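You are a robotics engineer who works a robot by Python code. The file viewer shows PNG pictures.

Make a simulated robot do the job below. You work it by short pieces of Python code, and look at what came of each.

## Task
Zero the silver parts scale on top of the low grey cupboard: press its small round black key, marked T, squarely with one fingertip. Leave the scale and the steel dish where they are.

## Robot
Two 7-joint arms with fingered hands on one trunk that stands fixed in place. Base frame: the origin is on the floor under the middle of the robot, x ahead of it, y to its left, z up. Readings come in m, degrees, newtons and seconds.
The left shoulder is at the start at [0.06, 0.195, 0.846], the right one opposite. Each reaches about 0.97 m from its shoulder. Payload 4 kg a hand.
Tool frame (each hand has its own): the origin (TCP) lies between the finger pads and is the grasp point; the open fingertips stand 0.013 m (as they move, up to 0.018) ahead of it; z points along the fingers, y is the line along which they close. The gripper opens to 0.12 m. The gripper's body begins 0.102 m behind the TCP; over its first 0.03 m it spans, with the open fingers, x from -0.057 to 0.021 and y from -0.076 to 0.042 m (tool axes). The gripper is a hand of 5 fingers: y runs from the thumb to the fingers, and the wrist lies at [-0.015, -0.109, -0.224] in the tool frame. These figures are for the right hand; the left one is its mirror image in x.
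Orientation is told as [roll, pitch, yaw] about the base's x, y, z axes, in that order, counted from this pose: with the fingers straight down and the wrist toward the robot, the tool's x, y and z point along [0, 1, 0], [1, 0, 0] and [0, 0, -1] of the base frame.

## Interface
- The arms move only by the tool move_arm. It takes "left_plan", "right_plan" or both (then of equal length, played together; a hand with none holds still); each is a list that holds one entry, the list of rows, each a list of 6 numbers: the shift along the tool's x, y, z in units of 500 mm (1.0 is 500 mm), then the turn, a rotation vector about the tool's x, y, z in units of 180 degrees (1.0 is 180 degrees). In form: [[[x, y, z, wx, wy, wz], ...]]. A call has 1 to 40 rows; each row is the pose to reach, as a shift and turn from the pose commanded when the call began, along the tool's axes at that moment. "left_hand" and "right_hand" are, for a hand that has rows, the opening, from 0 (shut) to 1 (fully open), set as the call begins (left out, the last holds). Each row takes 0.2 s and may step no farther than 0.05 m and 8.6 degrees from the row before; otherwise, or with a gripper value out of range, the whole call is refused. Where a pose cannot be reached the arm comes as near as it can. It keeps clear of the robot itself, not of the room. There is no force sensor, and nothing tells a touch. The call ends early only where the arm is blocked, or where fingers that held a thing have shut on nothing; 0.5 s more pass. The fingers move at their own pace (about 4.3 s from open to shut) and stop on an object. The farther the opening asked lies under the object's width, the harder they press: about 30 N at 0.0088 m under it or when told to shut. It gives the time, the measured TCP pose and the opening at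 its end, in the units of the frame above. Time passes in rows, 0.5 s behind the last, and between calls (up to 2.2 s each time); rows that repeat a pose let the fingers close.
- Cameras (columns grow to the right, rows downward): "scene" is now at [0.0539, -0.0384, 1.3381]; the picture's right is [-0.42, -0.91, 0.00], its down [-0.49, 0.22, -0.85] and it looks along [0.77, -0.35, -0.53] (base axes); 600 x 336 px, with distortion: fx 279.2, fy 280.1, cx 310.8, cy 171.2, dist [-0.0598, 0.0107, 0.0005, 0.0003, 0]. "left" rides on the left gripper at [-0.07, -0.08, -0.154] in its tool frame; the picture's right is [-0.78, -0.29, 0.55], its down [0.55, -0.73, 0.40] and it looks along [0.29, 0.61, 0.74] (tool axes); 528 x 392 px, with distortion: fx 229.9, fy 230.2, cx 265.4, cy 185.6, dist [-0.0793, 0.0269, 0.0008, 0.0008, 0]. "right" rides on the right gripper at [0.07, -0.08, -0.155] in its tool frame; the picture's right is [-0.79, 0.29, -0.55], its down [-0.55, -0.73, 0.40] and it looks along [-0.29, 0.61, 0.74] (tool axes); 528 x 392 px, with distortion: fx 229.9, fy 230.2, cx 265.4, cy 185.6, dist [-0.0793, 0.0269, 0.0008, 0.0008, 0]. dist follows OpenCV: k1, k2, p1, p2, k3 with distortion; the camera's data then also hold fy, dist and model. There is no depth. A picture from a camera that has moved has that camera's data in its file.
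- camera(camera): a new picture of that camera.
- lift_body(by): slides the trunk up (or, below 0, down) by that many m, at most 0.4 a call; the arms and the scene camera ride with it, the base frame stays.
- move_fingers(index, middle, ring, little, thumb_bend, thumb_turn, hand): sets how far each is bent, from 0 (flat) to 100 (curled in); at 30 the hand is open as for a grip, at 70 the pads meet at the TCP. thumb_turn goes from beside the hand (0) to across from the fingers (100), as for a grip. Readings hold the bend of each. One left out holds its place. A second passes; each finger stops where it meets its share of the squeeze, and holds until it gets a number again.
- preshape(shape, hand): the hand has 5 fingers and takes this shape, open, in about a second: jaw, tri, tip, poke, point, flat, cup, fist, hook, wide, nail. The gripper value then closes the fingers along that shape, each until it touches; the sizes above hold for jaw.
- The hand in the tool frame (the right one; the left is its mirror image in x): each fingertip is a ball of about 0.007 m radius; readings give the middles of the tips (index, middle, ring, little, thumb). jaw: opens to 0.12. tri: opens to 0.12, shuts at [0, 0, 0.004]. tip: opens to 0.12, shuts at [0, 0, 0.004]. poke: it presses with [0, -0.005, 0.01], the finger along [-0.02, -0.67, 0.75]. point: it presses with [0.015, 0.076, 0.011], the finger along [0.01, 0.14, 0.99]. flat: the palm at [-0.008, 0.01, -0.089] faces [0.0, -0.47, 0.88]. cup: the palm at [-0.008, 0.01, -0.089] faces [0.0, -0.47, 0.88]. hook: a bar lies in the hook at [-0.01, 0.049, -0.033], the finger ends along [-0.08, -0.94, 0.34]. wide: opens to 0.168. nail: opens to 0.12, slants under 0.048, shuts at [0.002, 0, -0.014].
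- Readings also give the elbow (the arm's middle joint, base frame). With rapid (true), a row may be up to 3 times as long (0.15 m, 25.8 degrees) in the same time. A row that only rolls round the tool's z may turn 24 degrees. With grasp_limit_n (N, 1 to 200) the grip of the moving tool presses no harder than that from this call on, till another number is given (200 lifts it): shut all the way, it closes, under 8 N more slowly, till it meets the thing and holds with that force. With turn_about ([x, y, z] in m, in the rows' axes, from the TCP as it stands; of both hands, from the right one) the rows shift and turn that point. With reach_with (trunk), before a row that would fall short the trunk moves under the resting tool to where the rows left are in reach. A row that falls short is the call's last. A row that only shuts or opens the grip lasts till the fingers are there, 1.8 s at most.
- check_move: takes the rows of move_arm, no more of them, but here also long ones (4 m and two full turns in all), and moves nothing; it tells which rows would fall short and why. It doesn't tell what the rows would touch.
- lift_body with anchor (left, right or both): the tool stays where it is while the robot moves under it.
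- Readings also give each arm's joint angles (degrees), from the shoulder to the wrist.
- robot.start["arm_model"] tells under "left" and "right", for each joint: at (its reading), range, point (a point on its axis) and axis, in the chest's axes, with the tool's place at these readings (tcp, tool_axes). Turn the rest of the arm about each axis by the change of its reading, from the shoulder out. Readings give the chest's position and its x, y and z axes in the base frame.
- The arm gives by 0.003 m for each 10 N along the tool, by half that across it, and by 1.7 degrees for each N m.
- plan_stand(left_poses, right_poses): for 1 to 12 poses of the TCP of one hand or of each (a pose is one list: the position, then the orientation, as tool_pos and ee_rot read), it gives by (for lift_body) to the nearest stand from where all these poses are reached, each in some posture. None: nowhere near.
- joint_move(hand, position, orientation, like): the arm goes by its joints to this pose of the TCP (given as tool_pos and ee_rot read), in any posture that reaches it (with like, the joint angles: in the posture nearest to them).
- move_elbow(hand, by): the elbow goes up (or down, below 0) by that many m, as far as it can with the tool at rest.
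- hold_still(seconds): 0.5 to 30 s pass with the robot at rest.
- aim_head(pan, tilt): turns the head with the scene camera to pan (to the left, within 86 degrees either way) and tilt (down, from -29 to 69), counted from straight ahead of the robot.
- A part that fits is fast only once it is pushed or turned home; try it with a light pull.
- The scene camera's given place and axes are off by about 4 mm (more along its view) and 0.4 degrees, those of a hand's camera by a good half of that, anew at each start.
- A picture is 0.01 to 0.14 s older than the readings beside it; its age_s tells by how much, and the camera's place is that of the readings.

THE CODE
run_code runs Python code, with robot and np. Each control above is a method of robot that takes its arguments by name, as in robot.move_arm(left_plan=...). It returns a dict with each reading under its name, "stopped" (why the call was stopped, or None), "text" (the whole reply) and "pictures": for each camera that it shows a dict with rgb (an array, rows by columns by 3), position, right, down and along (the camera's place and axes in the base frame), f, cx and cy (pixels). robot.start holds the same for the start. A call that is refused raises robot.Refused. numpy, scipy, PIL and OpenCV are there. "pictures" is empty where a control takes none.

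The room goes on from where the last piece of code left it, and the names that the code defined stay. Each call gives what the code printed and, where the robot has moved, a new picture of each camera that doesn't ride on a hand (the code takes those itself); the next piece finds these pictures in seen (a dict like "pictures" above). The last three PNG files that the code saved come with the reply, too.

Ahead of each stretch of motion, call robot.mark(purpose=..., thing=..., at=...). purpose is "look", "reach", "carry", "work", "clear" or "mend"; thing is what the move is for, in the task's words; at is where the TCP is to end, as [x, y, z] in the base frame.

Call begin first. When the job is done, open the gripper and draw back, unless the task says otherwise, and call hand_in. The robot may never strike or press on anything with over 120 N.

Request:
begin()

```text
The code runs in /workdir/runs/start0.
t: 0.0
left_tool_pos: [0.5481, 0.0262, 1.0669]
left_ee_rot: [0.0, 0.2, 0.1]
left_finger_gap: 0.1197
left_shape: jaw
left_bend: [30.0, 30.0, 30.0, 30.0, 30.0, 97.0]
left_fingertips: [[-0.0061, 0.0668, 0.0045], [0.0108, 0.0669, 0.0058], [0.0281, 0.0675, -0.0001], [0.0435, 0.0691, -0.0183], [-0.0003, -0.0673, 0.0024]]
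left_joint angles: [-8.8, 18.1, 32.8, 67.5, 133.1, -78.4, -146.2]
left_elbow: [0.1952, 0.2672, 1.1645]
right_tool_pos: [0.4461, -0.3796, 1.0476]
right_ee_rot: [0.0, 0.1, 0.0]
right_finger_gap: 0.1197
right_shape: jaw
right_bend: [30.0, 30.0, 30.0, 30.0, 30.0, 97.0]
right_fingertips: [[0.006, 0.0674, 0.005], [-0.0112, 0.0672, 0.005], [-0.0278, 0.0684, 0.0003], [-0.043, 0.0688, -0.0181], [0.0002, -0.0676, 0.0022]]
right_joint angles: [5.9, -16.3, 7.0, 95.9, -16.7, 63.1, -2.7]
right_elbow: [-0.0012, -0.3063, 1.1775]
trunk travel left (down, up): [-0.268, 0.322]
chest position: [0.0011, -0.0002, 0.8453]
chest axes: [[1.0, 0.0, -0.0011], [0.0, 1.0, 0.0006], [0.0011, -0.0006, 1.0]]
head pan, tilt: [-24.5, 32.2]
at 0 s; pictures: scene
```

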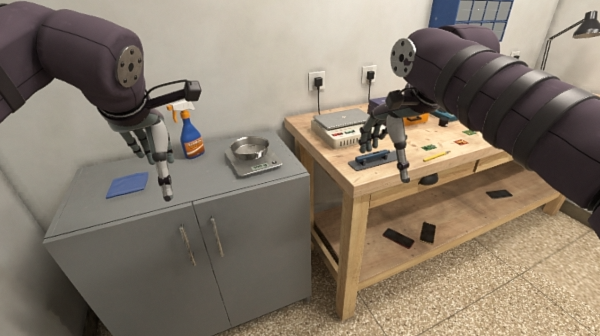

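```python
from PIL import Image
import cv2
print(robot.start.keys())
pics={}
for c in ['scene','left','right']:
    r=robot.camera(camera=c)
    p=r['pictures'][c]; pics[c]=p
    print(c,{k:v for k,v in p.items() if k!='rgb'})
Image.fromarray(pics['scene']['rgb']).crop((200,110,320,200)).resize((1200,900),Image.BICUBIC).save('s.png')
Image.fromarray(pics['left']['rgb']).resize((1056,784),Image.BICUBIC).save('l.png')
Image.fromarray(pics['right']['rgb']).resize((1056,784),Image.BICUBIC).save('r.png')
print(robot.start['arm_model'])
```

```text
dict_keys(['stopped', 'text', 't', 'left_tool_pos', 'left_ee_rot', 'left_finger_gap', 'left_shape', 'left_bend', 'left_fingertips', 'left_joint angles', 'left_elbow', 'right_tool_pos', 'right_ee_rot', 'right_finger_gap', 'right_shape', 'right_bend', 'right_fingertips', 'right_joint angles', 'right_elbow', 'trunk travel left (down, up)', 'chest position', 'chest axes', 'head pan, tilt', 'pictures', 'arm_model'])
scene {'position': array([ 0.0539, -0.0384,  1.3381]), 'right': array([-0.4153, -0.9097,  0.    ]), 'down': array([-0.4863,  0.222 , -0.8451]), 'along': array([ 0.7688, -0.3509, -0.5346]), 'f': 279.2, 'cx': 310.8, 'cy': 171.2, 'fy': 280.1, 'dist': array([-0.0598,  0.0107,  0.0005,  0.0003,  0.    ]), 'model': 'radial', 'age_s': 0.049}
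left {'position': array([ 0.4705, -0.0454,  1.2229]), 'right': array([-0.2923, -0.7853, -0.5458]), 'down': array([-0.7356,  0.5493, -0.3965]), 'along': array([ 0.6112,  0.2856, -0.7382]), 'f': 229.9, 'cx': 265.4, 'cy': 185.6, 'fy': 230.2, 'dist': array([-0.0793,  0.0269,  0.0008,  0.0008,  0.    ]), 'model': 'radial', 'age_s': 0.048}
right {'position': array([ 0.3673, -0.3113,  1.2011]), 'right': array([ 0.2922, -0.7857,  0.5453]), 'down': array([-0.7363, -0.5487, -0.3961]), 'along': array([ 0.6103, -0.2857, -0.7389]), 'f': 229.9, 'cx': 265.4, 'cy': 185.6, 'fy': 230.2, 'dist': array([-0.0793,  0.0269,  0.0008,  0.0008,  0.    ]), 'model': 'radial', 'age_s': 0.034}
{'left': {'at': [-8.79, 18.1, 32.78, 67.47, 133.08, -78.43, -146.18], 'range': [[-129.0, 129.0], [-84.0, 118.0], [-147.0, 147.0], [2.0, 147.0], [-164.0, 164.0], [-115.0, 115.0], [-172.0, 172.0]], 'point': [[0.0592, 0.138, -0.1558], [0.059, 0.1951, 0.0002], [0.0914, 0.2249, 0.0964], [0.1935, 0.2678, 0.3199], [0.2811, 0.2261, 0.3893], [0.4376, 0.0411, 0.4472], [0.4798, 0.0411, 0.3913]], 'axis': [[-0.0011, 0.3434, 0.9392], [0.1532, 0.9282, -0.3392], [-0.306, -0.2819, -0.9094], [0.6375, 0.6487, -0.4156], [-0.7704, 0.545, -0.331], [-0.444, -0.8311, -0.3349], [-0.6028, 0.0005, 0.7979]], 'slides': [False, False, False, False, False, False, False], 'tcp': [0.5465, 0.026, 0.2236], 'tool_axes': [[0.0, 1.0, -0.0006], [1.0, 0.0, 0.0012], [0.0012, -0.0006, -1.0]]}, 'right': {'at': [5.89, -16.31, 6.99, 95.88, -16.72, 63.11, -2.72], 'range': [[-129.0, 129.0], [-84.0, 118.0], [-147.0, 147.0], [2.0, 147.0], [-164.0, 164.0], [-115.0, 115.0], [-172.0, 172.0]], 'point': [[0.0592, -0.1373, -0.1557], [0.059, -0.1942, 0.0005], [0.0294, -0.226, 0.0968], [-0.0036, -0.3031, 0.3317], [0.1009, -0.3195, 0.3869], [0.335, -0.3945, 0.4274], [0.3772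, -0.3945, 0.3715]], 'axis': [[0.0011, 0.3424, -0.9396], [0.1023, 0.9346, 0.3407], [-0.2804, -0.3015, 0.9113], [-0.0147, 0.9506, 0.31], [0.9835, -0.0423, 0.1761], [0.0379, 0.9989, 0.0281], [0.6027, -0.0004, -0.798]], 'slides': [False, False, False, False, False, False, False], 'tcp': [0.4439, -0.3796, 0.2038], 'tool_axes': [[0.0, 1.0, -0.0006], [1.0, 0.0, 0.0011], [0.0011, -0.0006, -1.0]]}}
at 0 s; pictures: s.png, l.png, r.png
```

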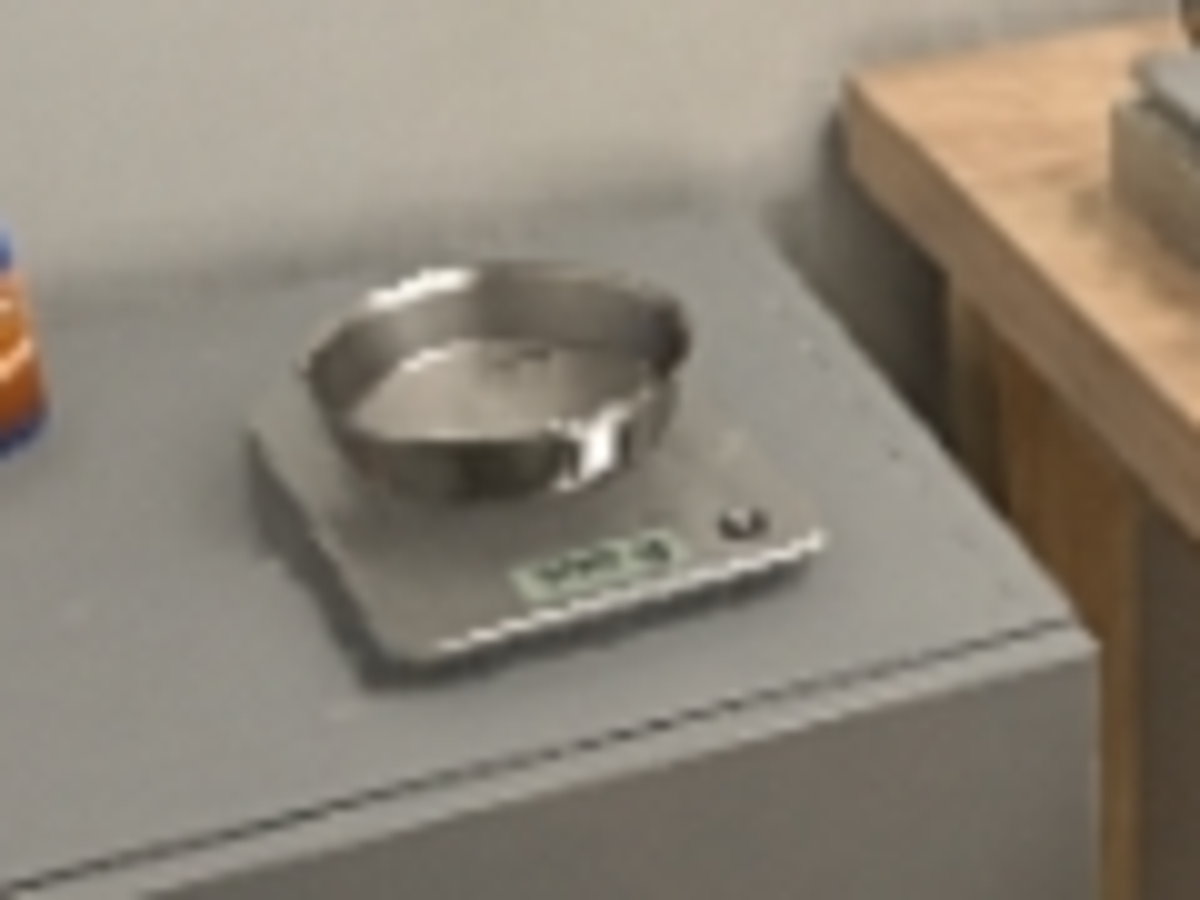

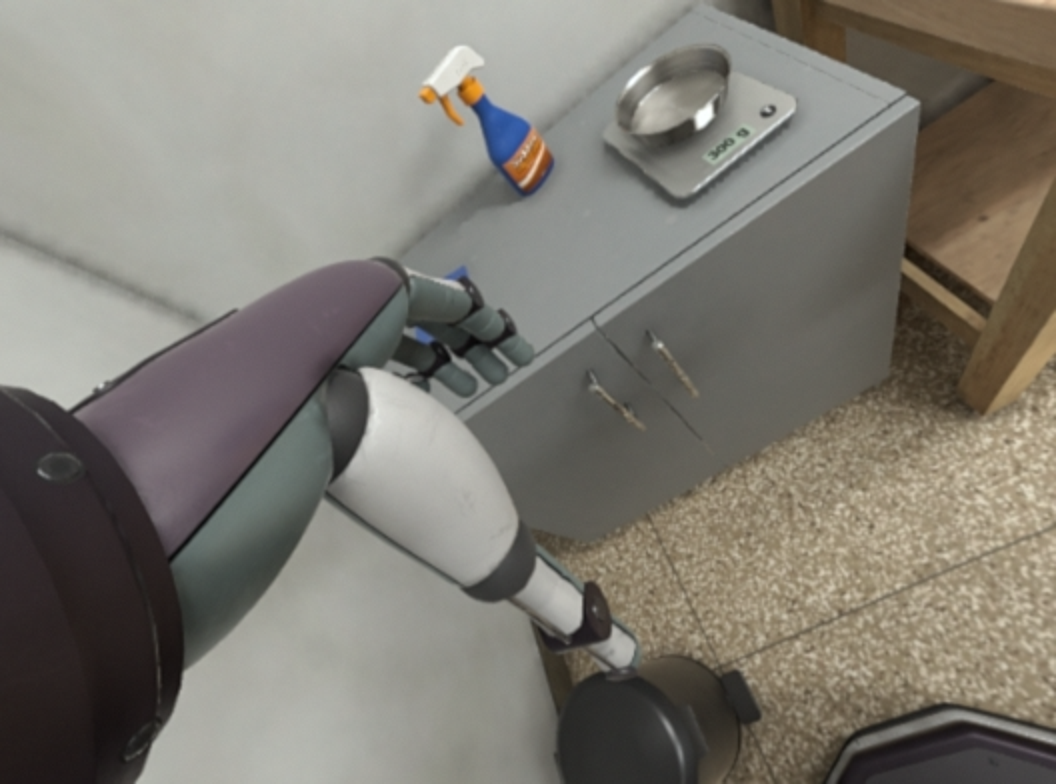

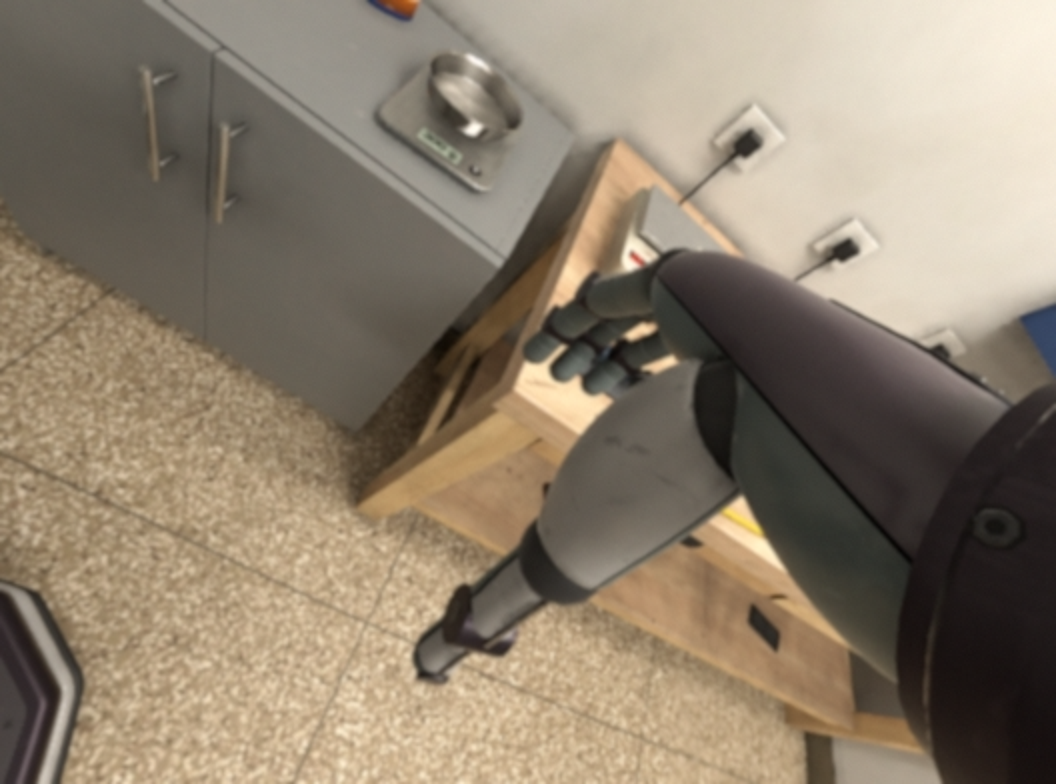

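```python
def K(p): return np.array([[p['f'],0,p['cx']],[0,p['fy'],p['cy']],[0,0,1.]])
def Rc(p):
    M=np.stack([p['right'],p['down'],p['along']],1); u,s,v=np.linalg.svd(M); return u@v
def ray(p,uv):
    n=cv2.undistortPoints(np.array([[uv]],float),K(p),np.array(p['dist']))[0,0]
    d=Rc(p)@np.array([n[0],n[1],1]); return np.array(p['position']),d/np.linalg.norm(d)
def proj(p,X):
    X=np.atleast_2d(X).astype(float); Xc=(X-p['position'])@Rc(p)
    return cv2.projectPoints(Xc,np.zeros(3),np.zeros(3),K(p),np.array(p['dist']))[0][:,0]
def tri(obs):
    A=np.zeros((3,3));b=np.zeros(3)
    for p,uv in obs:
        o,d=ray(p,uv);M=np.eye(3)-np.outer(d,d);A+=M;b+=M@o
    X=np.linalg.solve(A,b)
    return X,[np.round(proj(p,X)[0]-uv,2) for p,uv in obs]
def onz(p,uv,z):
    o,d=ray(p,uv); return o+d*(z-o[2])/d[2]
def crop(p,c,h,s,name):
    x0,y0=int(c[0]-h),int(c[1]-h)
    Image.fromarray(p['rgb']).crop((x0,y0,x0+2*h,y0+2*h)).resize((2*h*s,2*h*s),Image.BICUBIC).save(name); print(name,x0,y0,s)
S,L,Rr=pics['scene'],pics['left'],pics['right']
print(tri([(S,(200+74.2-.5,110+52.2-.5)),(L,(768/2-.5,110.5/2-.5)),(Rr,(475.5/2-.5,170.5/2-.5))]))
crop(L,(352,60),55,9,'l.png');crop(Rr,(228,60),50,10,'r.png')
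```

```text
(array([ 0.91808873, -0.27883511,  0.81902539]), [array([-0.97, -0.03]), array([1.33, 0.82]), array([ 1.14, -0.2 ])])
l.png 297 5 9
r.png 178 10 10
at 0 s; pictures: l.png, r.png
```

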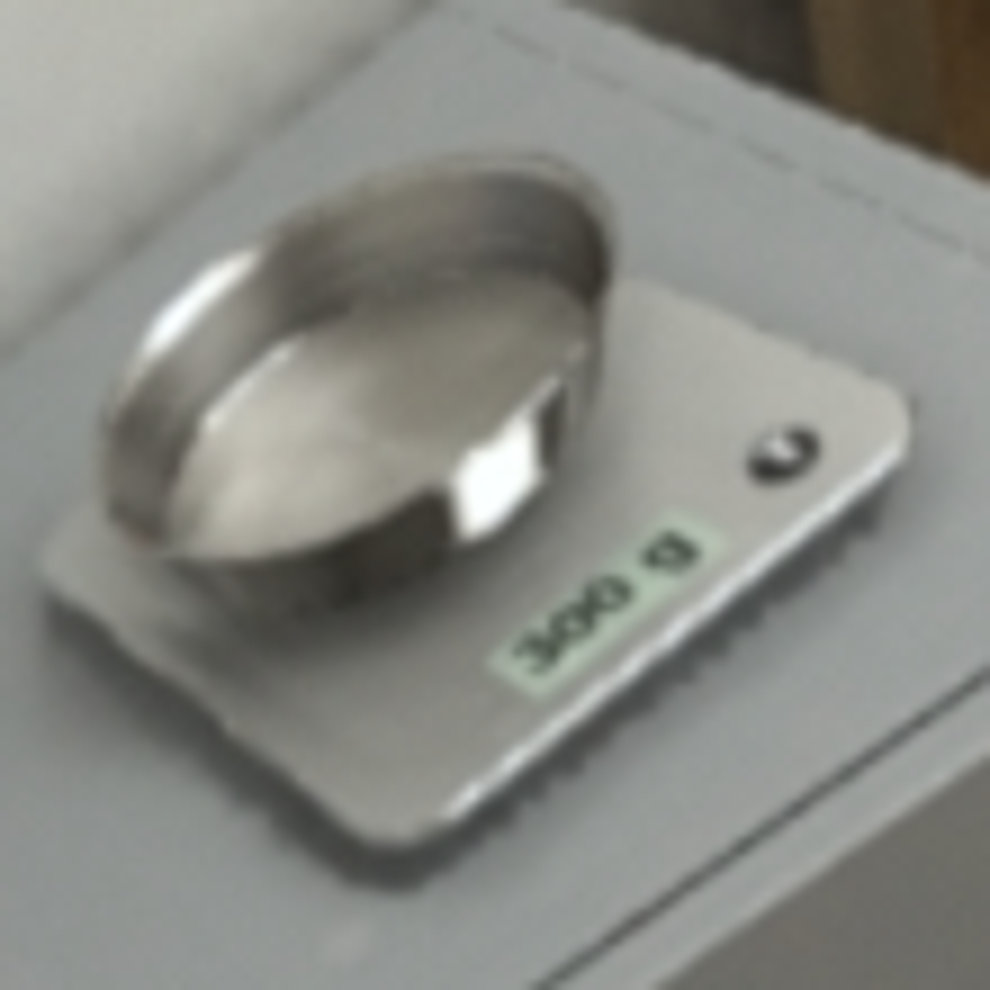

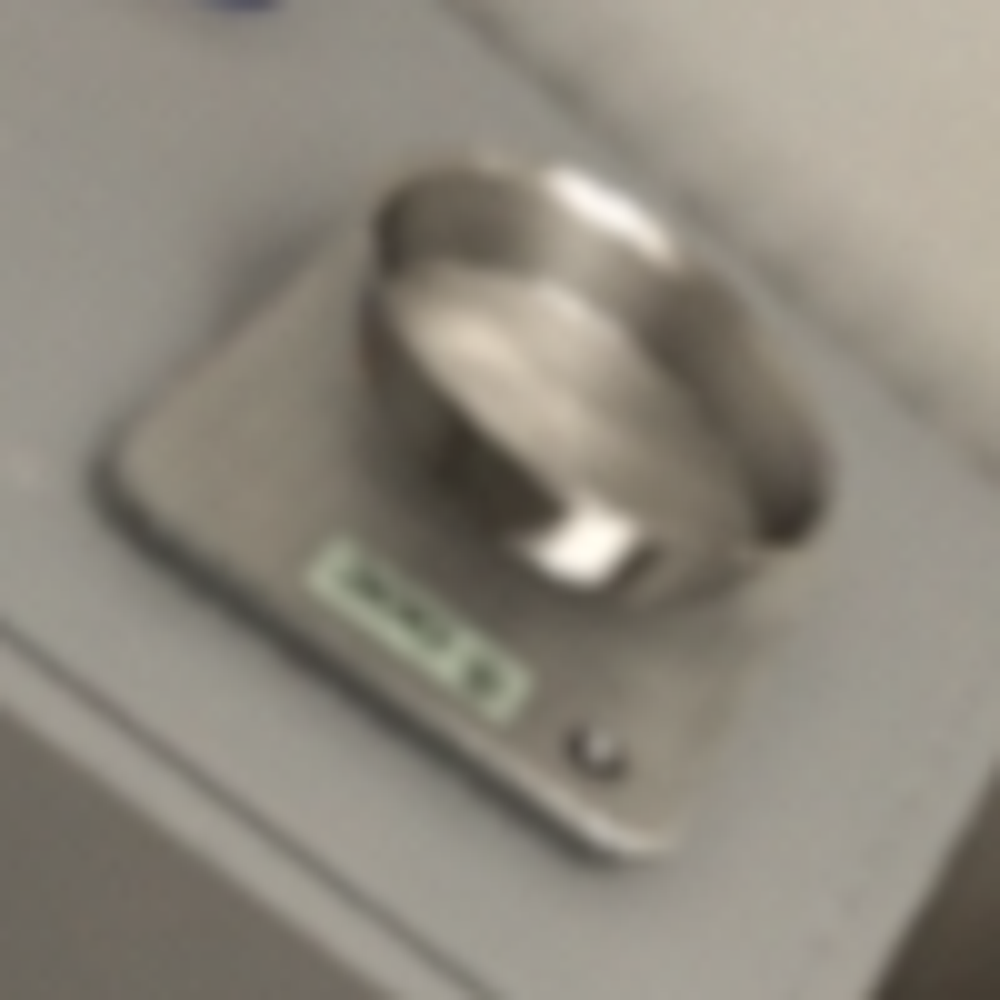

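```python
s=lambda u,v:(200+u/10-.5,110+v/10-.5)
l=lambda u,v:(297+u/9-.5,5+v/9-.5)
rr=lambda u,v:(178+u/10-.5,10+v/10-.5)
h=lambda u,v:(u/2-.5,v/2-.5)
print('key',tri([(S,s(742,521)),(L,l(783,454)),(Rr,rr(597,752))]), tri([(L,l(783,454)),(Rr,rr(597,752))]))
print('dispFL',tri([(S,s(530,607)),(L,l(535,700)),(Rr,rr(303,578))]))
print('dispBL',tri([(S,s(512,572)),(L,l(486,660)),(Rr,rr(338,538))]))
print('dispBR',tri([(S,s(668,530)),(L,l(688,512)),(Rr,rr(535,680))]))
print('dispFR',tri([(S,s(690,560)),(L,l(730,545)),(Rr,rr(505,722))]))
print('cup corner',tri([(S,s(1092,645)),(L,h(919,102)),(Rr,h(501,268))]))
print('door gap',tri([(S,(192,203)),(L,h(592,316)),(Rr,h(219,48))]))
print('bench back',tri([(S,s(848,75)),(Rr,h(616,139))]))
print('bench front',tri([(S,(354,186)),(Rr,h(514,391))]))
for z in [0.81,0.82]:
    print(z,[onz(L,l(*q),z).round(3) for q in [(783,454),(745,475),(820,435),(30,570),(395,865),(930,420)]])
    print([onz(Rr,rr(*q),z).round(3) for q in [(597,752),(85,465),(650,880)]])
for z in [0.85,0.86]:
    print(z,[onz(L,l(*q),z).round(3) for q in [(105,480),(160,550),(300,550),(450,480),(560,380),(615,240),(510,150),(250,250)]])
    print([onz(Rr,rr(*q),z).round(3) for q in [(375,230),(450,400),(600,510),(780,548),(828,470),(560,170)]])
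```

```text
key (array([ 0.91754119, -0.27861014,  0.81942763]), [array([-0.99,  0.06]), array([1.36, 0.65]), array([ 1.12, -0.22])]) (array([ 0.91971941, -0.27711291,  0.81817762]), [array([0.28, 1.16]), array([ 0.75, -0.62])])
dispFL (array([ 0.90141292, -0.19464858,  0.81555523]), [array([-0.95, -0.48]), array([1.24, 1.29]), array([1.09, 0.02])])
dispBL (array([ 0.92195581, -0.19363041,  0.81826471]), [array([-0.94, -0.32]), array([1.33, 1.24]), array([ 1.17, -0.21])])
dispBR (array([ 0.9236435 , -0.25371681,  0.81911866]), [array([-0.59, -0.1 ]), array([0.74, 0.43]), array([0.57, 0.01])])
dispFR (array([ 0.90708046, -0.25518745,  0.81507837]), [array([-0.98, -0.11]), array([1.25, 0.61]), array([0.94, 0.  ])])
cup corner (array([ 0.82297096, -0.37795839,  0.79292428]), [array([-0.82,  0.37]), array([1.36, 0.56]), array([ 1.26, -0.41])])
door gap (array([0.83177343, 0.02081275, 0.79490423]), [array([-1.04, -1.81]), array([1.28, 3.44]), array([2.65, 0.74])])
bench back (array([ 1.19845469, -0.42880473,  0.86330231]), [array([0.19, 1.01]), array([ 0.89, -1.11])])
bench front (array([ 0.61626299, -0.43440009,  0.85951156]), [array([-0.49, -0.24]), array([0.13, 0.82])])
0.81 [array([ 0.933, -0.284,  0.81 ]), array([ 0.935, -0.274,  0.81 ]), array([ 0.93 , -0.293,  0.81 ]), array([ 1.11 , -0.127,  0.81 ]), array([ 0.894, -0.143,  0.81 ]), array([ 0.91 , -0.309,  0.81 ])]
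[array([ 0.927, -0.276,  0.81 ]), array([ 0.887, -0.136,  0.81 ]), array([ 0.896, -0.307,  0.81 ])]
0.82 [array([ 0.921, -0.278,  0.82 ]), array([ 0.924, -0.269,  0.82 ]), array([ 0.919, -0.287,  0.82 ]), array([ 1.095, -0.125,  0.82 ]), array([ 0.884, -0.141,  0.82 ]), array([ 0.899, -0.303,  0.82 ])]
[array([ 0.913, -0.277,  0.82 ]), array([ 0.874, -0.141,  0.82 ]), array([ 0.883, -0.307,  0.82 ])]
0.85 [array([ 1.06 , -0.153,  0.85 ]), array([ 1.014, -0.149,  0.85 ]), array([ 0.974, -0.173,  0.85 ]), array([ 0.958, -0.211,  0.85 ]), array([ 0.963, -0.247,  0.85 ]), array([ 0.996, -0.285,  0.85 ]), array([ 1.061, -0.293,  0.85 ]), array([ 1.109, -0.231,  0.85 ])]
[array([ 0.994, -0.149,  0.85 ]), array([ 0.952, -0.195,  0.85 ]), array([ 0.957, -0.241,  0.85 ]), array([ 1.003, -0.283,  0.85 ]), array([ 1.056, -0.279,  0.85 ]), array([ 1.089, -0.166,  0.85 ])]
0.86 [array([ 1.044, -0.15 ,  0.86 ]), array([ 1.   , -0.146,  0.86 ]), array([ 0.96, -0.17,  0.86]), array([ 0.944, -0.207,  0.86 ]), array([ 0.949, -0.242,  0.86 ]), array([ 0.982, -0.279,  0.86 ]), array([ 1.045, -0.286,  0.86 ]), array([ 1.092, -0.226,  0.86 ])]
[array([ 0.976, -0.154,  0.86 ]), array([ 0.935, -0.198,  0.86 ]), array([ 0.94 , -0.243,  0.86 ]), array([ 0.984, -0.284,  0.86 ]), array([ 1.036, -0.28 ,  0.86 ]), array([ 1.068, -0.17 ,  0.86 ])]
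at 0 s; pictures: none, as the robot has not moved
```

```python
from scipy.spatial.transform import Rotation as Ro
R0=np.array([[0,1,0],[1,0,0],[0,0,-1.]])
def RR(e): return Ro.from_euler('xyz',e,degrees=True).as_matrix()@R0
def row(p0,Ra,p,Rb): return list(Ra.T@(np.array(p)-p0)/0.5)+list(Ro.from_matrix(Ra.T@Rb).as_rotvec()/np.pi)
key=np.array([0.918,-0.278,0.819])
p0=np.array(robot.start['right_tool_pos']);Ra=RR(robot.start['right_ee_rot'])
for nm,tip,ps in [('point',np.array([0.015,0.076,0.011]),[8,4,0,-4,-8,-15]),('poke',np.array([0,-0.005,0.01]),[-42,-30,-20])]:
  for pit in ps:
    for yaw in [0,-10]:
        e=[0,pit,yaw];R=RR(e);p=key-R@tip
        a=robot.plan_stand(right_poses=[list(p+[0,0,-0.005])+e,list(p+[0,0,0.06])+e])
        b=robot.check_move(right_plan=[[row(p0,Ra,p+[0,0,0.06],R),row(p0,Ra,p-[0,0,0.005],R)]])
        print(nm,e,p.round(3),'|',a['text'],'|',b['text'])
```

```text
point [0, 8, 0] [ 0.844 -0.293  0.84 ] | by: None | right hand would fall short: row 1, 2 (row 1: the arm is stretched; short by 0.071 m and 1.0 degrees; the last pose is in reach with the trunk moved by 0.15 m; with reach_with the robot looks for a place from which the rows are in reach)
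right fingertips at the last pose, as now bent (base frame): [[0.909, -0.288, 0.823], [0.909, -0.305, 0.823], [0.911, -0.322, 0.828], [0.914, -0.337, 0.845], [0.777, -0.294, 0.844]]
point [0, 8, -10] [ 0.843 -0.28   0.84 ] | by: None | right hand would fall short: row 1, 2 (row 1: the arm is stretched; short by 0.063 m and 1.0 degrees; the last pose is in reach with the trunk moved by 0.1 m; with reach_with the robot looks for a place from which the rows are in reach)
right fingertips at the last pose, as now bent (base frame): [[0.908, -0.286, 0.823], [0.905, -0.303, 0.823], [0.904, -0.32, 0.828], [0.904, -0.335, 0.845], [0.777, -0.269, 0.844]]
point [0, 4, 0] [ 0.843 -0.293  0.835] | by: None | right hand would fall short: row 1, 2 (row 1: the arm is stretched; short by 0.047 m and 0.0 degrees; the last pose is in reach with the trunk moved by 0.05 m; with reach_with the robot looks for a place from which the rows are in reach)
right fingertips at the last pose, as now bent (base frame): [[0.909, -0.288, 0.822], [0.909, -0.305, 0.822], [0.91, -0.322, 0.827], [0.912, -0.337, 0.845], [0.775, -0.294, 0.834]]
point [0, 4, -10] [ 0.841 -0.28   0.835] | by: None | right hand would fall short: row 1, 2 (row 1: the arm is stretched; short by 0.035 m and 1.0 degrees; the last pose is in reach with the trunk moved by 0.05 m; with reach_with the robot looks for a place from which the rows are in reach)
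right fingertips at the last pose, as now bent (base frame): [[0.907, -0.286, 0.822], [0.904, -0.303, 0.822], [0.903, -0.32, 0.827], [0.902, -0.335, 0.845], [0.775, -0.269, 0.835]]
point [0, 0, 0] [ 0.842 -0.293  0.83 ] | by: 0.2 | right hand would fall short: row 1 (row 1: the arm is stretched; short by 0.02 m and 0.0 degrees; another posture of the arm reaches the last pose; with reach_with the robot looks for a place from which the rows are in reach)
right fingertips at the last pose, as now bent (base frame): [[0.908, -0.288, 0.822], [0.908, -0.305, 0.822], [0.909, -0.322, 0.827], [0.91, -0.337, 0.845], [0.774, -0.294, 0.825]]
point [0, 0, -10] [ 0.841 -0.28   0.83 ] | by: 0.2 | every row is in reach
right fingertips at the last pose, as now bent (base frame): [[0.907, -0.286, 0.822], [0.904, -0.303, 0.822], [0.902, -0.32, 0.827], [0.9, -0.335, 0.845], [0.774, -0.269, 0.825]]
point [0, -4, 0] [ 0.841 -0.293  0.825] | by: 0.2 | every row is in reach
right fingertips at the last pose, as now bent (base frame): [[0.908, -0.288, 0.821], [0.908, -0.305, 0.821], [0.909, -0.322, 0.826], [0.908, -0.337, 0.844], [0.774, -0.294, 0.815]]
point [0, -4, -10] [ 0.84  -0.279  0.825] | by: 0.2 | every row is in reach
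right fingertips at the last pose, as now bent (base frame): [[0.907, -0.286, 0.821], [0.904, -0.303, 0.821], [0.901, -0.319, 0.826], [0.898, -0.334, 0.844], [0.774, -0.269, 0.815]]
point [0, -8, 0] [ 0.841 -0.293  0.819] | by: 0.2 | every row is in reach
right fingertips at the last pose, as now bent (base frame): [[0.908, -0.288, 0.82], [0.908, -0.305, 0.82], [0.908, -0.322, 0.826], [0.906, -0.337, 0.843], [0.775, -0.294, 0.805]]
point [0, -8, -10] [ 0.84  -0.279  0.819] | by: 0.2 | every row is in reach
right fingertips at the last pose, as now bent (base frame): [[0.906, -0.286, 0.82], [0.903, -0.302, 0.82], [0.901, -0.319, 0.826], [0.896, -0.334, 0.843], [0.774, -0.269, 0.805]]
point [0, -15, 0] [ 0.842 -0.293  0.81 ] | by: 0.2 | every row is in reach
right fingertips at the last pose, as now bent (base frame): [[0.907, -0.288, 0.819], [0.907, -0.305, 0.819], [0.907, -0.322, 0.824], [0.903, -0.337, 0.842], [0.777, -0.294, 0.787]]
point [0, -15, -10] [ 0.84 -0.28  0.81] | by: 0.2 | every row is in reach
right fingertips at the last pose, as now bent (base frame): [[0.906, -0.286, 0.819], [0.903, -0.302, 0.819], [0.899, -0.319, 0.824], [0.893, -0.333, 0.842], [0.776, -0.269, 0.787]]
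poke [0, -42, 0] [ 0.915 -0.278  0.83 ] | by: 0.1 | every row is in reach
right fingertips at the last pose, as now bent (base frame): [[0.967, -0.273, 0.868], [0.967, -0.29, 0.868], [0.965, -0.307, 0.872], [0.954, -0.322, 0.886], [0.866, -0.279, 0.78]]
poke [0, -42, -10] [ 0.915 -0.277  0.83 ] | by: 0.1 | every row is in reach
right fingertips at the last pose, as now bent (base frame): [[0.968, -0.281, 0.868], [0.965, -0.298, 0.868], [0.959, -0.314, 0.872], [0.946, -0.327, 0.886], [0.867, -0.27, 0.78]]
poke [0, -30, 0] [ 0.917 -0.278  0.83 ] | by: 0.1 | every row is in reach
right fingertips at the last pose, as now bent (base frame): [[0.977, -0.273, 0.856], [0.977, -0.29, 0.856], [0.976, -0.307, 0.861], [0.967, -0.322, 0.877], [0.86, -0.279, 0.792]]
poke [0, -30, -10] [ 0.917 -0.278  0.83 ] | by: 0.1 | every row is in reach
right fingertips at the last pose, as now bent (base frame): [[0.977, -0.283, 0.856], [0.974, -0.3, 0.856], [0.97, -0.316, 0.861], [0.959, -0.33, 0.877], [0.861, -0.269, 0.792]]
poke [0, -20, 0] [ 0.919 -0.278  0.83 ] | by: None | every row is in reach
right fingertips at the last pose, as now bent (base frame): [[0.983, -0.273, 0.845], [0.983, -0.29, 0.845], [0.983, -0.307, 0.85], [0.977, -0.322, 0.867], [0.856, -0.279, 0.802]]
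poke [0, -20, -10] [ 0.919 -0.278  0.83 ] | by: 0.2 | every row is in reach
right fingertips at the last pose, as now bent (base frame): [[0.983, -0.284, 0.845], [0.98, -0.301, 0.845], [0.977, -0.317, 0.85], [0.969, -0.331, 0.867], [0.857, -0.268, 0.802]]
at 0 s; pictures: scene
```

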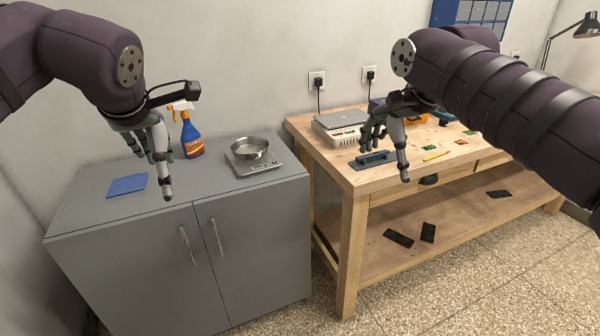

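```python
E=[0,-4,-10];Rt=RR(E);tip=np.array([0.015,0.076,0.011])
p1=key+[-0.015,0,0.06]-Rt@tip
n=16;rows=[]
c1=p0+(p1-p0)*np.array([0.75,0.85,0.2])
rv=Ro.from_matrix(Ra.T@Rt).as_rotvec()
for i in range(1,n+1):
    t=i/n;u=t*t*(3-2*t)
    p=(1-u)**2*p0+2*u*(1-u)*c1+u*u*p1
    rows.append(row(p0,Ra,p,Ra@Ro.from_rotvec(rv*u).as_matrix()))
print(np.linalg.norm(np.diff(np.array(rows)[:,:3],axis=0),axis=1).max()*.5)
ck=robot.check_move(right_plan=[rows])['text'];print(ck)
if ck.startswith('every'):
    robot.mark(purpose='reach',thing='the T key of the parts scale',at=list(map(float,p1)))
    r=robot.preshape(shape='point',hand='right');print(r['right_fingertips'],r['right_bend'])
    r=robot.move_arm(right_plan=[rows]);print(r['text']);pc=p1.copy()
    r1=robot.camera(camera='right');R1=r1['pictures']['right'];L1=robot.camera(camera='left')['pictures']['left']
    Image.fromarray(R1['rgb']).resize((1056,784),Image.BICUBIC).save('r.png')
    Image.fromarray(L1['rgb']).resize((1056,784),Image.BICUBIC).save('l.png')
    print(proj(R1,key));crop(R1,proj(R1,key)[0],50,10,'rc.png')
```

```text
0.04225246694106436
every row is in reach
right fingertips at the last pose, as now bent (base frame): [[0.891, -0.286, 0.886], [0.889, -0.303, 0.886], [0.886, -0.319, 0.891], [0.883, -0.334, 0.909], [0.759, -0.269, 0.879]]
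[[0.0145, 0.0775, 0.0033], [-0.0097, -0.0115, -0.0658], [-0.0228, -0.0128, -0.0721], [-0.0368, -0.0137, -0.0722], [0.0199, 0.0511, -0.0309]] [24.0, 99.0, 99.0, 95.0, 90.0, 61.0]
t: 6.0
left_tool_pos: [0.5477, 0.0264, 1.0672]
left_ee_rot: [0.0, 0.2, 0.1]
left_finger_gap: 0.1197
left_shape: jaw
left_bend: [30.0, 30.0, 30.0, 30.0, 30.0, 97.0]
left_fingertips: [[-0.0061, 0.0668, 0.0045], [0.0108, 0.0669, 0.0058], [0.0281, 0.0675, -0.0001], [0.0435, 0.0691, -0.0183], [-0.0003, -0.0673, 0.0024]]
left_joint angles: [-8.8, 17.9, 32.8, 67.6, 133.1, -78.6, -146.1]
left_elbow: [0.1929, 0.268, 1.1661]
right_tool_pos: [0.8249, -0.2792, 0.8863]
right_ee_rot: [0.3, -4.0, -9.8]
right_finger_gap: 0.0001
right_shape: point
right_bend: [25.0, 100.0, 100.0, 100.0, 99.0, 88.0]
right_fingertips: [[0.0154, 0.0748, 0.0048], [-0.0105, -0.0106, -0.0685], [-0.0235, -0.0122, -0.0749], [-0.0378, -0.0123, -0.0786], [0.0195, 0.0461, -0.0302]]
right_joint angles: [-1.9, 44.8, 8.8, 50.3, -42.6, 50.2, 25.9]
right_elbow: [0.3343, -0.2561, 1.0599]
right joints allow a turn about the tool's z of: [40.0, -30.0]
trunk travel left (down, up): [-0.268, 0.322]
chest position: [0.0021, -0.0006, 0.8461]
chest axes: [[1.0, 0.0, -0.0023], [0.0, 1.0, 0.0003], [0.0023, -0.0003, 1.0]]
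head pan, tilt: [-24.5, 32.2]
[[236.43876575 183.46100179]]
rc.png 186 133 10
at 6 s; pictures: scene, r.png, l.png, rc.png
```

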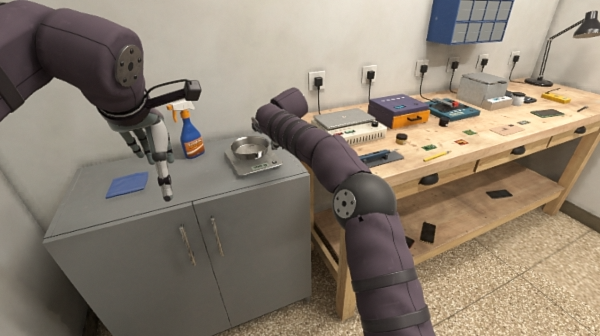

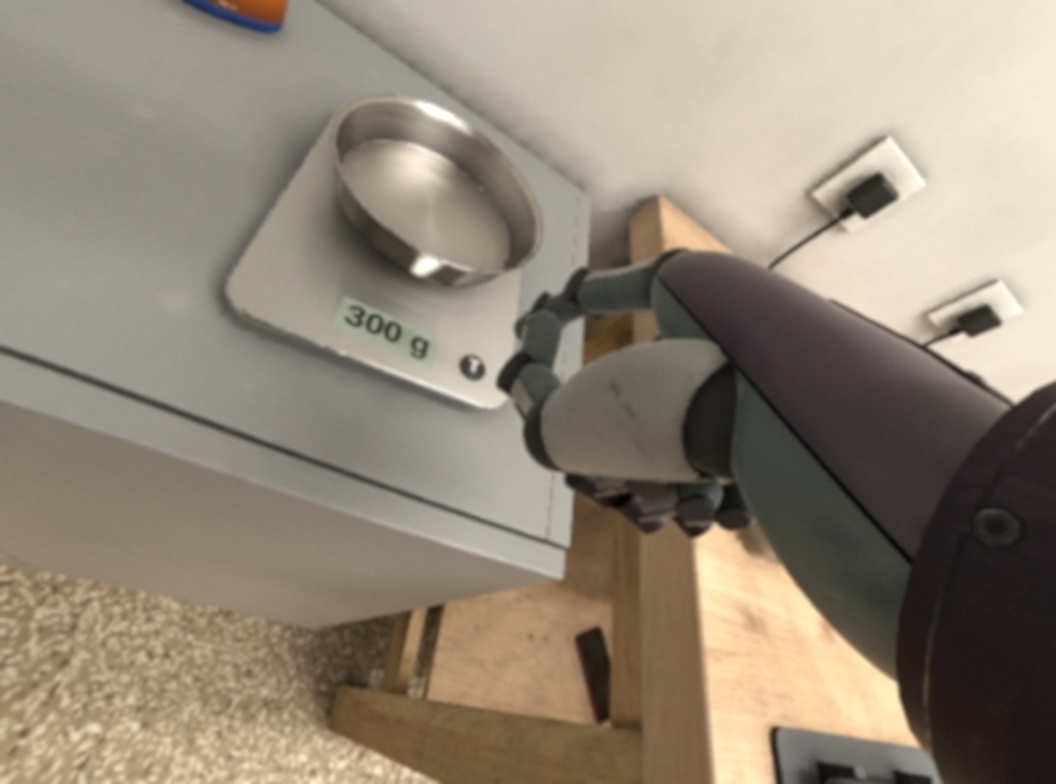

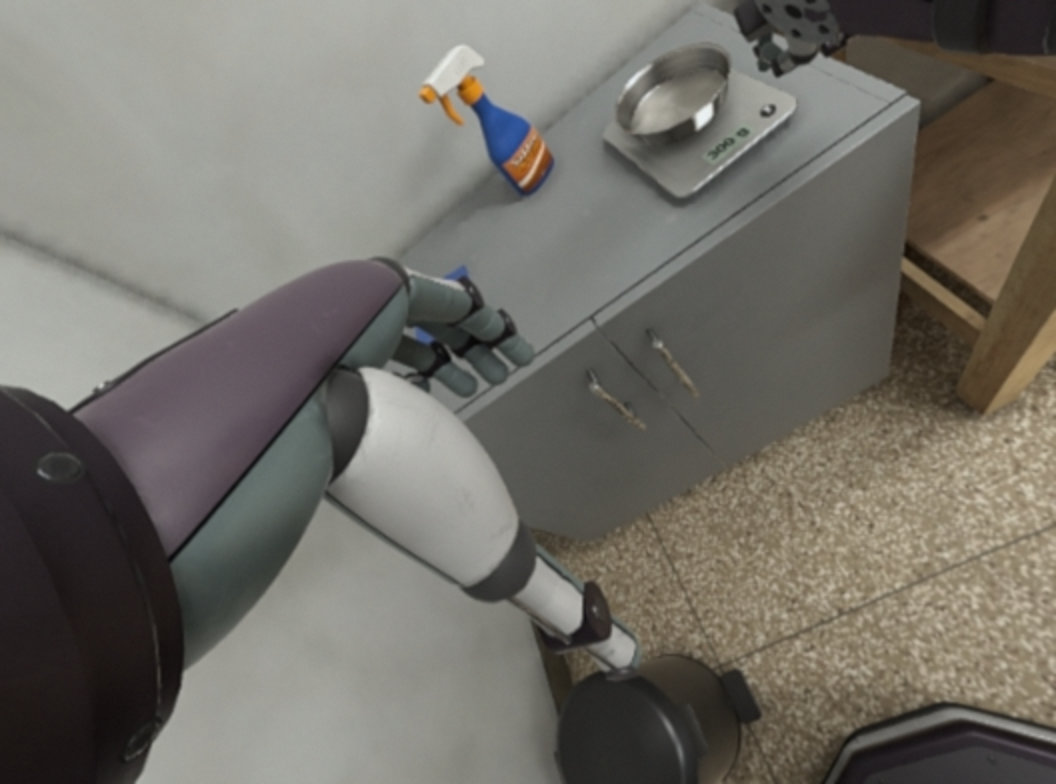

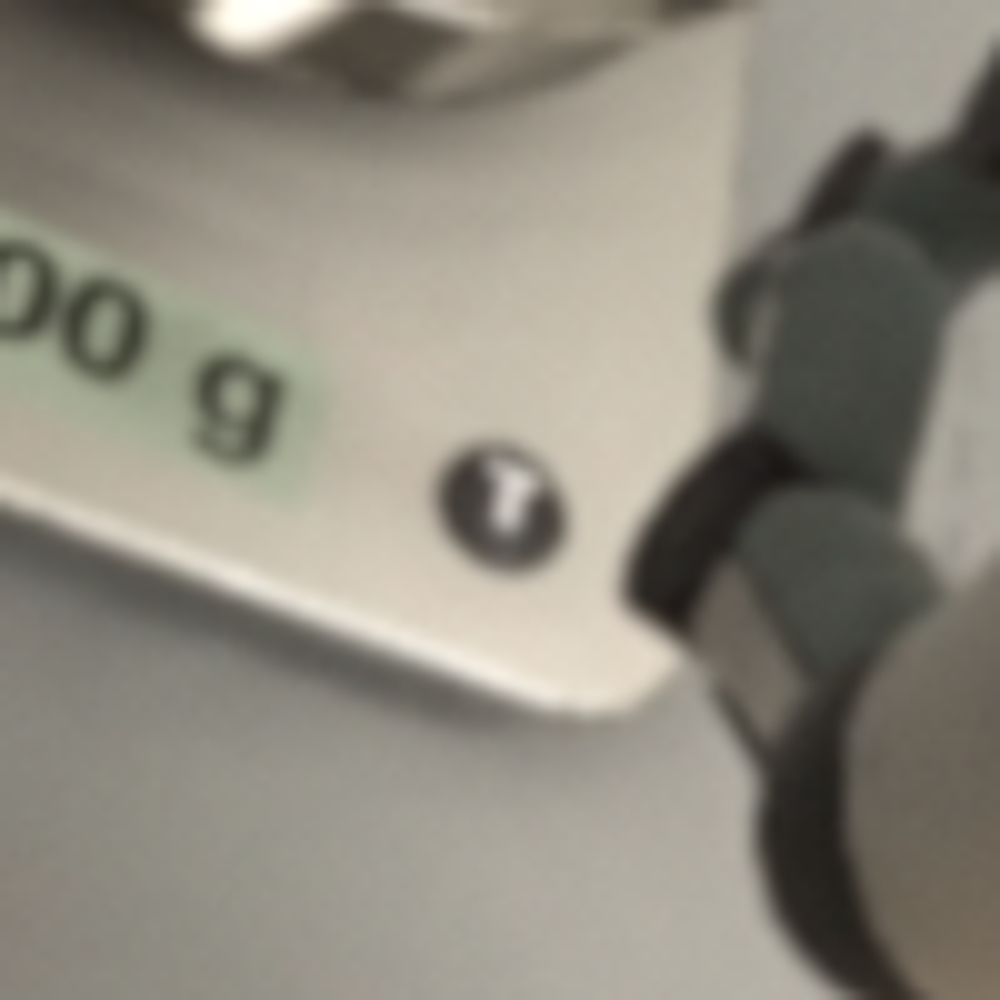

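```python
from scipy.optimize import least_squares
rc=lambda u,v:(186+u/10-.5,133+v/10-.5)
obs={
'key':[('s',S,s(742,519)),('l',L,l(783,452)),('r',Rr,rr(598,749)),('r',R1,rc(505,503))],
'FL':[('s',S,s(530,607)),('l',L,l(535,700)),('r',Rr,rr(303,578)),('r',R1,h(333,328))],
'BL':[('s',S,s(512,572)),('l',L,l(486,660)),('r',Rr,rr(338,538)),('r',R1,h(344,295))],
'BR':[('s',S,s(668,530)),('l',L,l(688,512)),('r',Rr,rr(535,680)),('r',R1,rc(333,347))],
'FR':[('s',S,s(690,560)),('l',L,l(730,545)),('r',Rr,rr(505,722)),('r',R1,rc(295,503))],
'cup':[('s',S,s(1092,645)),('l',L,h(919,102)),('r',Rr,h(501,268)),('r',R1,h(564,579))],
'bench':[('s',S,s(848,75)),('r',Rr,h(616,139)),('r',R1,h(660,194))],
}
for k,v in obs.items(): print(k,tri([(p,uv) for _,p,uv in v]))
names=list(obs);X0=np.array([tri([(p,uv) for _,p,uv in obs[k]])[0] for k in names])
def adj(p,d):
    q=dict(p);M=Rc(p);q['position']=p['position']+M@d[:3];M=M@Ro.from_rotvec(d[3:]).as_matrix();q['right'],q['down'],q['along']=M.T;return q
sig=np.array([[.004]*3+[.007]*3,[.0025]*3+[.004]*3,[.0025]*3+[.004]*3])
def f(x):
    d=x[:18].reshape(3,6);X=x[18:].reshape(-1,3);res=list((d/sig).ravel())
    for i,k in enumerate(names):
        for c,p,uv in obs[k]: res+=list((proj(adj(p,d['slr'.index(c)]),X[i])[0]-uv)/(0.25 if k=='key' else 0.5))
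    res+=list((X[1:5,2]-X[1:5,2].mean())/0.0003)
    return np.array(res)
so=least_squares(f,np.r_[np.zeros(18),X0.ravel()]);sd=np.sqrt(np.diag(np.linalg.inv(so.jac.T@so.jac)))
print(so.cost);print(so.x[:18].reshape(3,6).round(4));print(so.x[18:].reshape(-1,3).round(4));print(sd[18:21])
Rm=RR(r['right_ee_rot']);ft=np.array(r['right_tool_pos'])+np.array(r['right_fingertips'])@Rm.T
print(ft,(proj(R1,ft)+.5-[186,133])*10)
kz=so.x[20]
print([onz(R1,rc(*q),kz).round(4) for q in [(437,495),(567,520),(495,440),(510,575),(508,497)]])
```

```text
key (array([ 0.91785665, -0.27820907,  0.8199525 ]), [array([-1.14,  0.12]), array([1.07, 0.75]), array([ 1.03, -0.21]), array([0.93, 0.47])])
FL (array([ 0.9026919 , -0.19484623,  0.81479573]), [array([-0.96, -0.48]), array([1.1 , 1.22]), array([1.27, 0.09]), array([-0.44,  0.31])])
BL (array([ 0.92364798, -0.19339433,  0.81750204]), [array([-1.1 , -0.35]), array([0.96, 1.23]), array([ 1.27, -0.3 ]), array([0.44, 1.34])])
BR (array([ 0.92817171, -0.25361942,  0.81658991]), [array([-0.91, -0.07]), array([-0.21,  0.54]), array([ 0.78, -0.06]), array([1.14, 2.29])])
FR (array([ 0.9080688 , -0.25482913,  0.81439505]), [array([-1.14, -0.06]), array([0.9 , 0.77]), array([ 0.86, -0.07]), array([1.13, 0.74])])
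cup (array([ 0.82029323, -0.37676596,  0.79492322]), [array([-0.82,  0.35]), array([1.97, 0.63]), array([ 0.94, -0.51]), array([ 0.46, -0.77])])
bench (array([ 1.23096033, -0.43500319,  0.85120469]), [array([-0.81,  0.9 ]), array([ 1.42, -1.04]), array([0.32, 1.68])])
19.958805927054236
[[-0.0008 -0.0015  0.0007 -0.0006 -0.0034  0.0039]
 [-0.0003  0.0013 -0.002  -0.0007  0.0012 -0.0006]
 [ 0.0002  0.0001  0.0018  0.0035  0.0054  0.0023]]
[[ 0.9197 -0.2785  0.8206]
 [ 0.905  -0.1962  0.8155]
 [ 0.9289 -0.1941  0.8156]
 [ 0.9329 -0.2542  0.8155]
 [ 0.9096 -0.2549  0.8155]
 [ 0.8211 -0.3764  0.7963]
 [ 1.2387 -0.4372  0.8522]]
[0.00260961 0.00225915 0.0030562 ]
[[ 0.90137883 -0.27675685  0.88680998]
 [ 0.80792715 -0.28728759  0.95383794]
 [ 0.8037007  -0.29978389  0.96004275]
 [ 0.80091595 -0.3138341   0.96365202]
 [ 0.87142588 -0.26760839  0.91974365]] [[ 795.33203469  321.53926327]
 [1436.5244231  1021.35123642]
 [1681.38982149 1130.21723255]
 [1900.06354593 1234.3886948 ]
 [ 892.503396    332.96313024]]
[array([ 0.9139, -0.268 ,  0.8206]), array([ 0.9193, -0.2851,  0.8206]), array([ 0.9256, -0.2734,  0.8206]), array([ 0.9078, -0.2794,  0.8206]), array([ 0.9184, -0.2768,  0.8206])]
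at 6 s; pictures: none, as the robot has not moved
```

```python
def overlay(p,rd,c,hh,sc,name,extra=[]):
    x0,y0=int(c[0]-hh),int(c[1]-hh)
    im=np.array(Image.fromarray(p['rgb']).crop((x0,y0,x0+2*hh,y0+2*hh)).resize((2*hh*sc,2*hh*sc),Image.BICUBIC))
    im=(255*(im/255.)**0.7).astype(np.uint8)
    ft=np.array(rd['right_tool_pos'])+np.array(rd['right_fingertips'])@RR(rd['right_ee_rot']).T
    for X in ft:
        d=X-p['position'];d/=np.linalg.norm(d);a=np.cross(d,[0,0,1]);a/=np.linalg.norm(a);b=np.cross(d,a)
        th=np.linspace(0,2*np.pi,30);P=X+0.007*(np.outer(np.cos(th),a)+np.outer(np.sin(th),b))
        for q in (proj(p,P)+.5-[x0,y0])*sc: cv2.circle(im,(int(q[0]),int(q[1])),2,(255,0,0),-1)
    for X in extra:
        q=(proj(p,X)[0]+.5-[x0,y0])*sc;cv2.circle(im,(int(q[0]),int(q[1])),3,(0,255,0),-1)
    Image.fromarray(im).save(name);print(name,x0,y0,sc)
overlay(Rr,robot.start,(285,175),35,14,'a.png');overlay(R1,r1,(262,172),35,14,'b.png');overlay(Rr,robot.start,(225,320),35,14,'c.png')
```

```text
a.png 250 140 14
Traceback (most recent call last):
  File "code7", line 14, in <module>
    overlay(Rr,robot.start,(285,175),35,14,'a.png');overlay(R1,r1,(262,172),35,14,'b.png');overlay(Rr,robot.start,(225,320),35,14,'c.png')
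                                                    ~~~~~~~^^^^^^^^^^^^^^^^^^^^^^^^^^^^^^^
  File "code7", line 6, in overlay
    ft=np.array(rd['right_tool_pos'])+np.array(rd['right_fingertips'])@RR(rd['right_ee_rot']).T
                ~~^^^^^^^^^^^^^^^^^^
KeyError: 'right_tool_pos'
at 6 s; pictures: a.png
```

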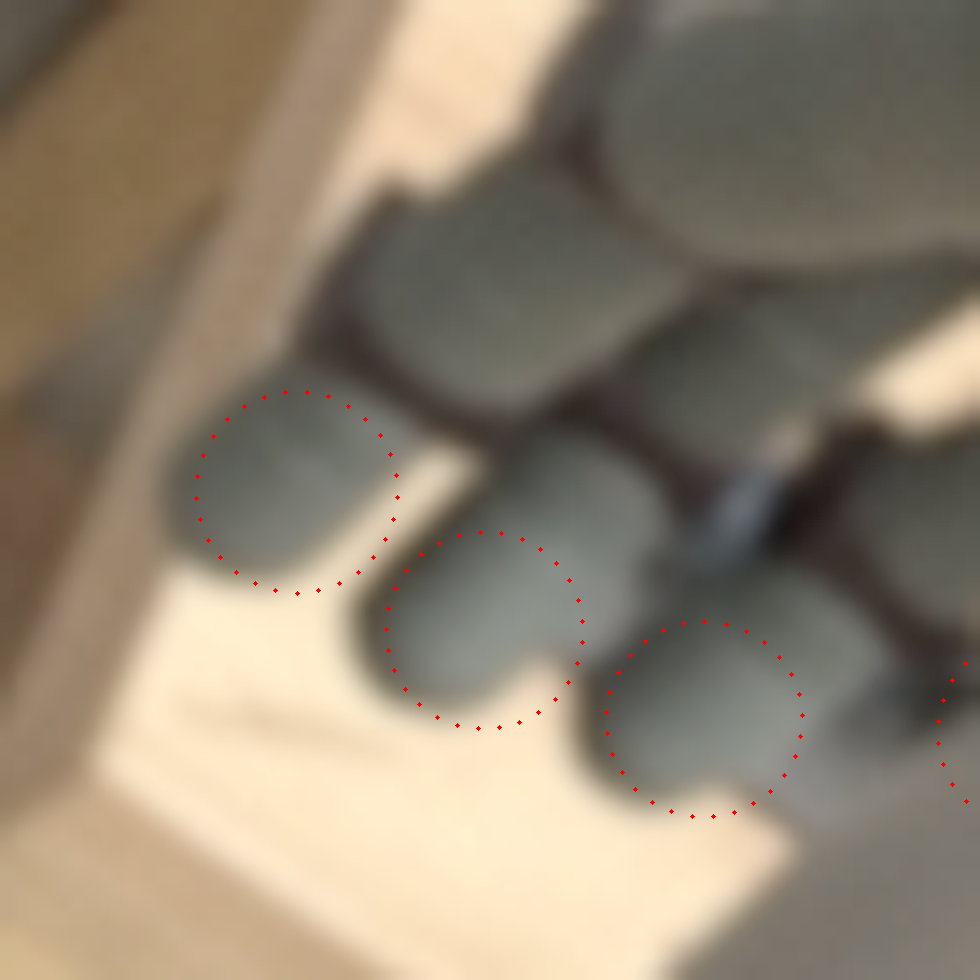

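```python
overlay(R1,r,(262,172),35,14,'b.png');overlay(Rr,robot.start,(225,320),35,14,'c.png')
ft0=np.array(robot.start['right_tool_pos'])+np.array(robot.start['right_fingertips'])@RR(robot.start['right_ee_rot']).T
uv0=proj(Rr,ft0[0])[0]+[-2.4,-0.8]
def f2(x): return np.r_[f(x),(proj(adj(Rr,x[12:18]),ft0[0])[0]-uv0)/0.5]
so=least_squares(f2,so.x);sd=np.sqrt(np.diag(np.linalg.inv(so.jac.T@so.jac)))
print(so.cost);print(so.x[:18].reshape(3,6).round(4));print(so.x[18:].reshape(-1,3).round(4));print(sd[18:21])
for p,rd in [(Rr,robot.start),(R1,r)]:
    M=RR(rd['right_ee_rot']);print(M.T@(p['position']-rd['right_tool_pos']),M.T@p['along'],M.T@p['right'])
print(pc)
```

```text
b.png 227 137 14
c.png 190 285 14
20.29134834722509
[[-0.0003 -0.0014  0.0008 -0.0008 -0.0024  0.0035]
 [ 0.0003  0.0013 -0.0023 -0.0005  0.0023 -0.0002]
 [ 0.0012  0.0013  0.0019  0.0032  0.0051  0.0021]]
[[ 0.919  -0.2799  0.8203]
 [ 0.9043 -0.1975  0.8152]
 [ 0.9282 -0.1954  0.8153]
 [ 0.9322 -0.2555  0.8152]
 [ 0.9089 -0.2563  0.8152]
 [ 0.8202 -0.3777  0.7962]
 [ 1.2381 -0.4386  0.8518]]
[0.00227144 0.00135873 0.00264279]
[ 0.0683     -0.07906779 -0.15336223] [-0.2857      0.61158869  0.7378337 ] [-0.7857      0.29124783 -0.54580915]
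[ 0.06929292 -0.0788338  -0.1533128 ] [-0.28975043  0.61327344  0.73476627] [-0.78376797  0.28871582 -0.54990104]
[ 0.82497654 -0.27947376  0.88467171]
at 6 s; pictures: b.png, c.png
```

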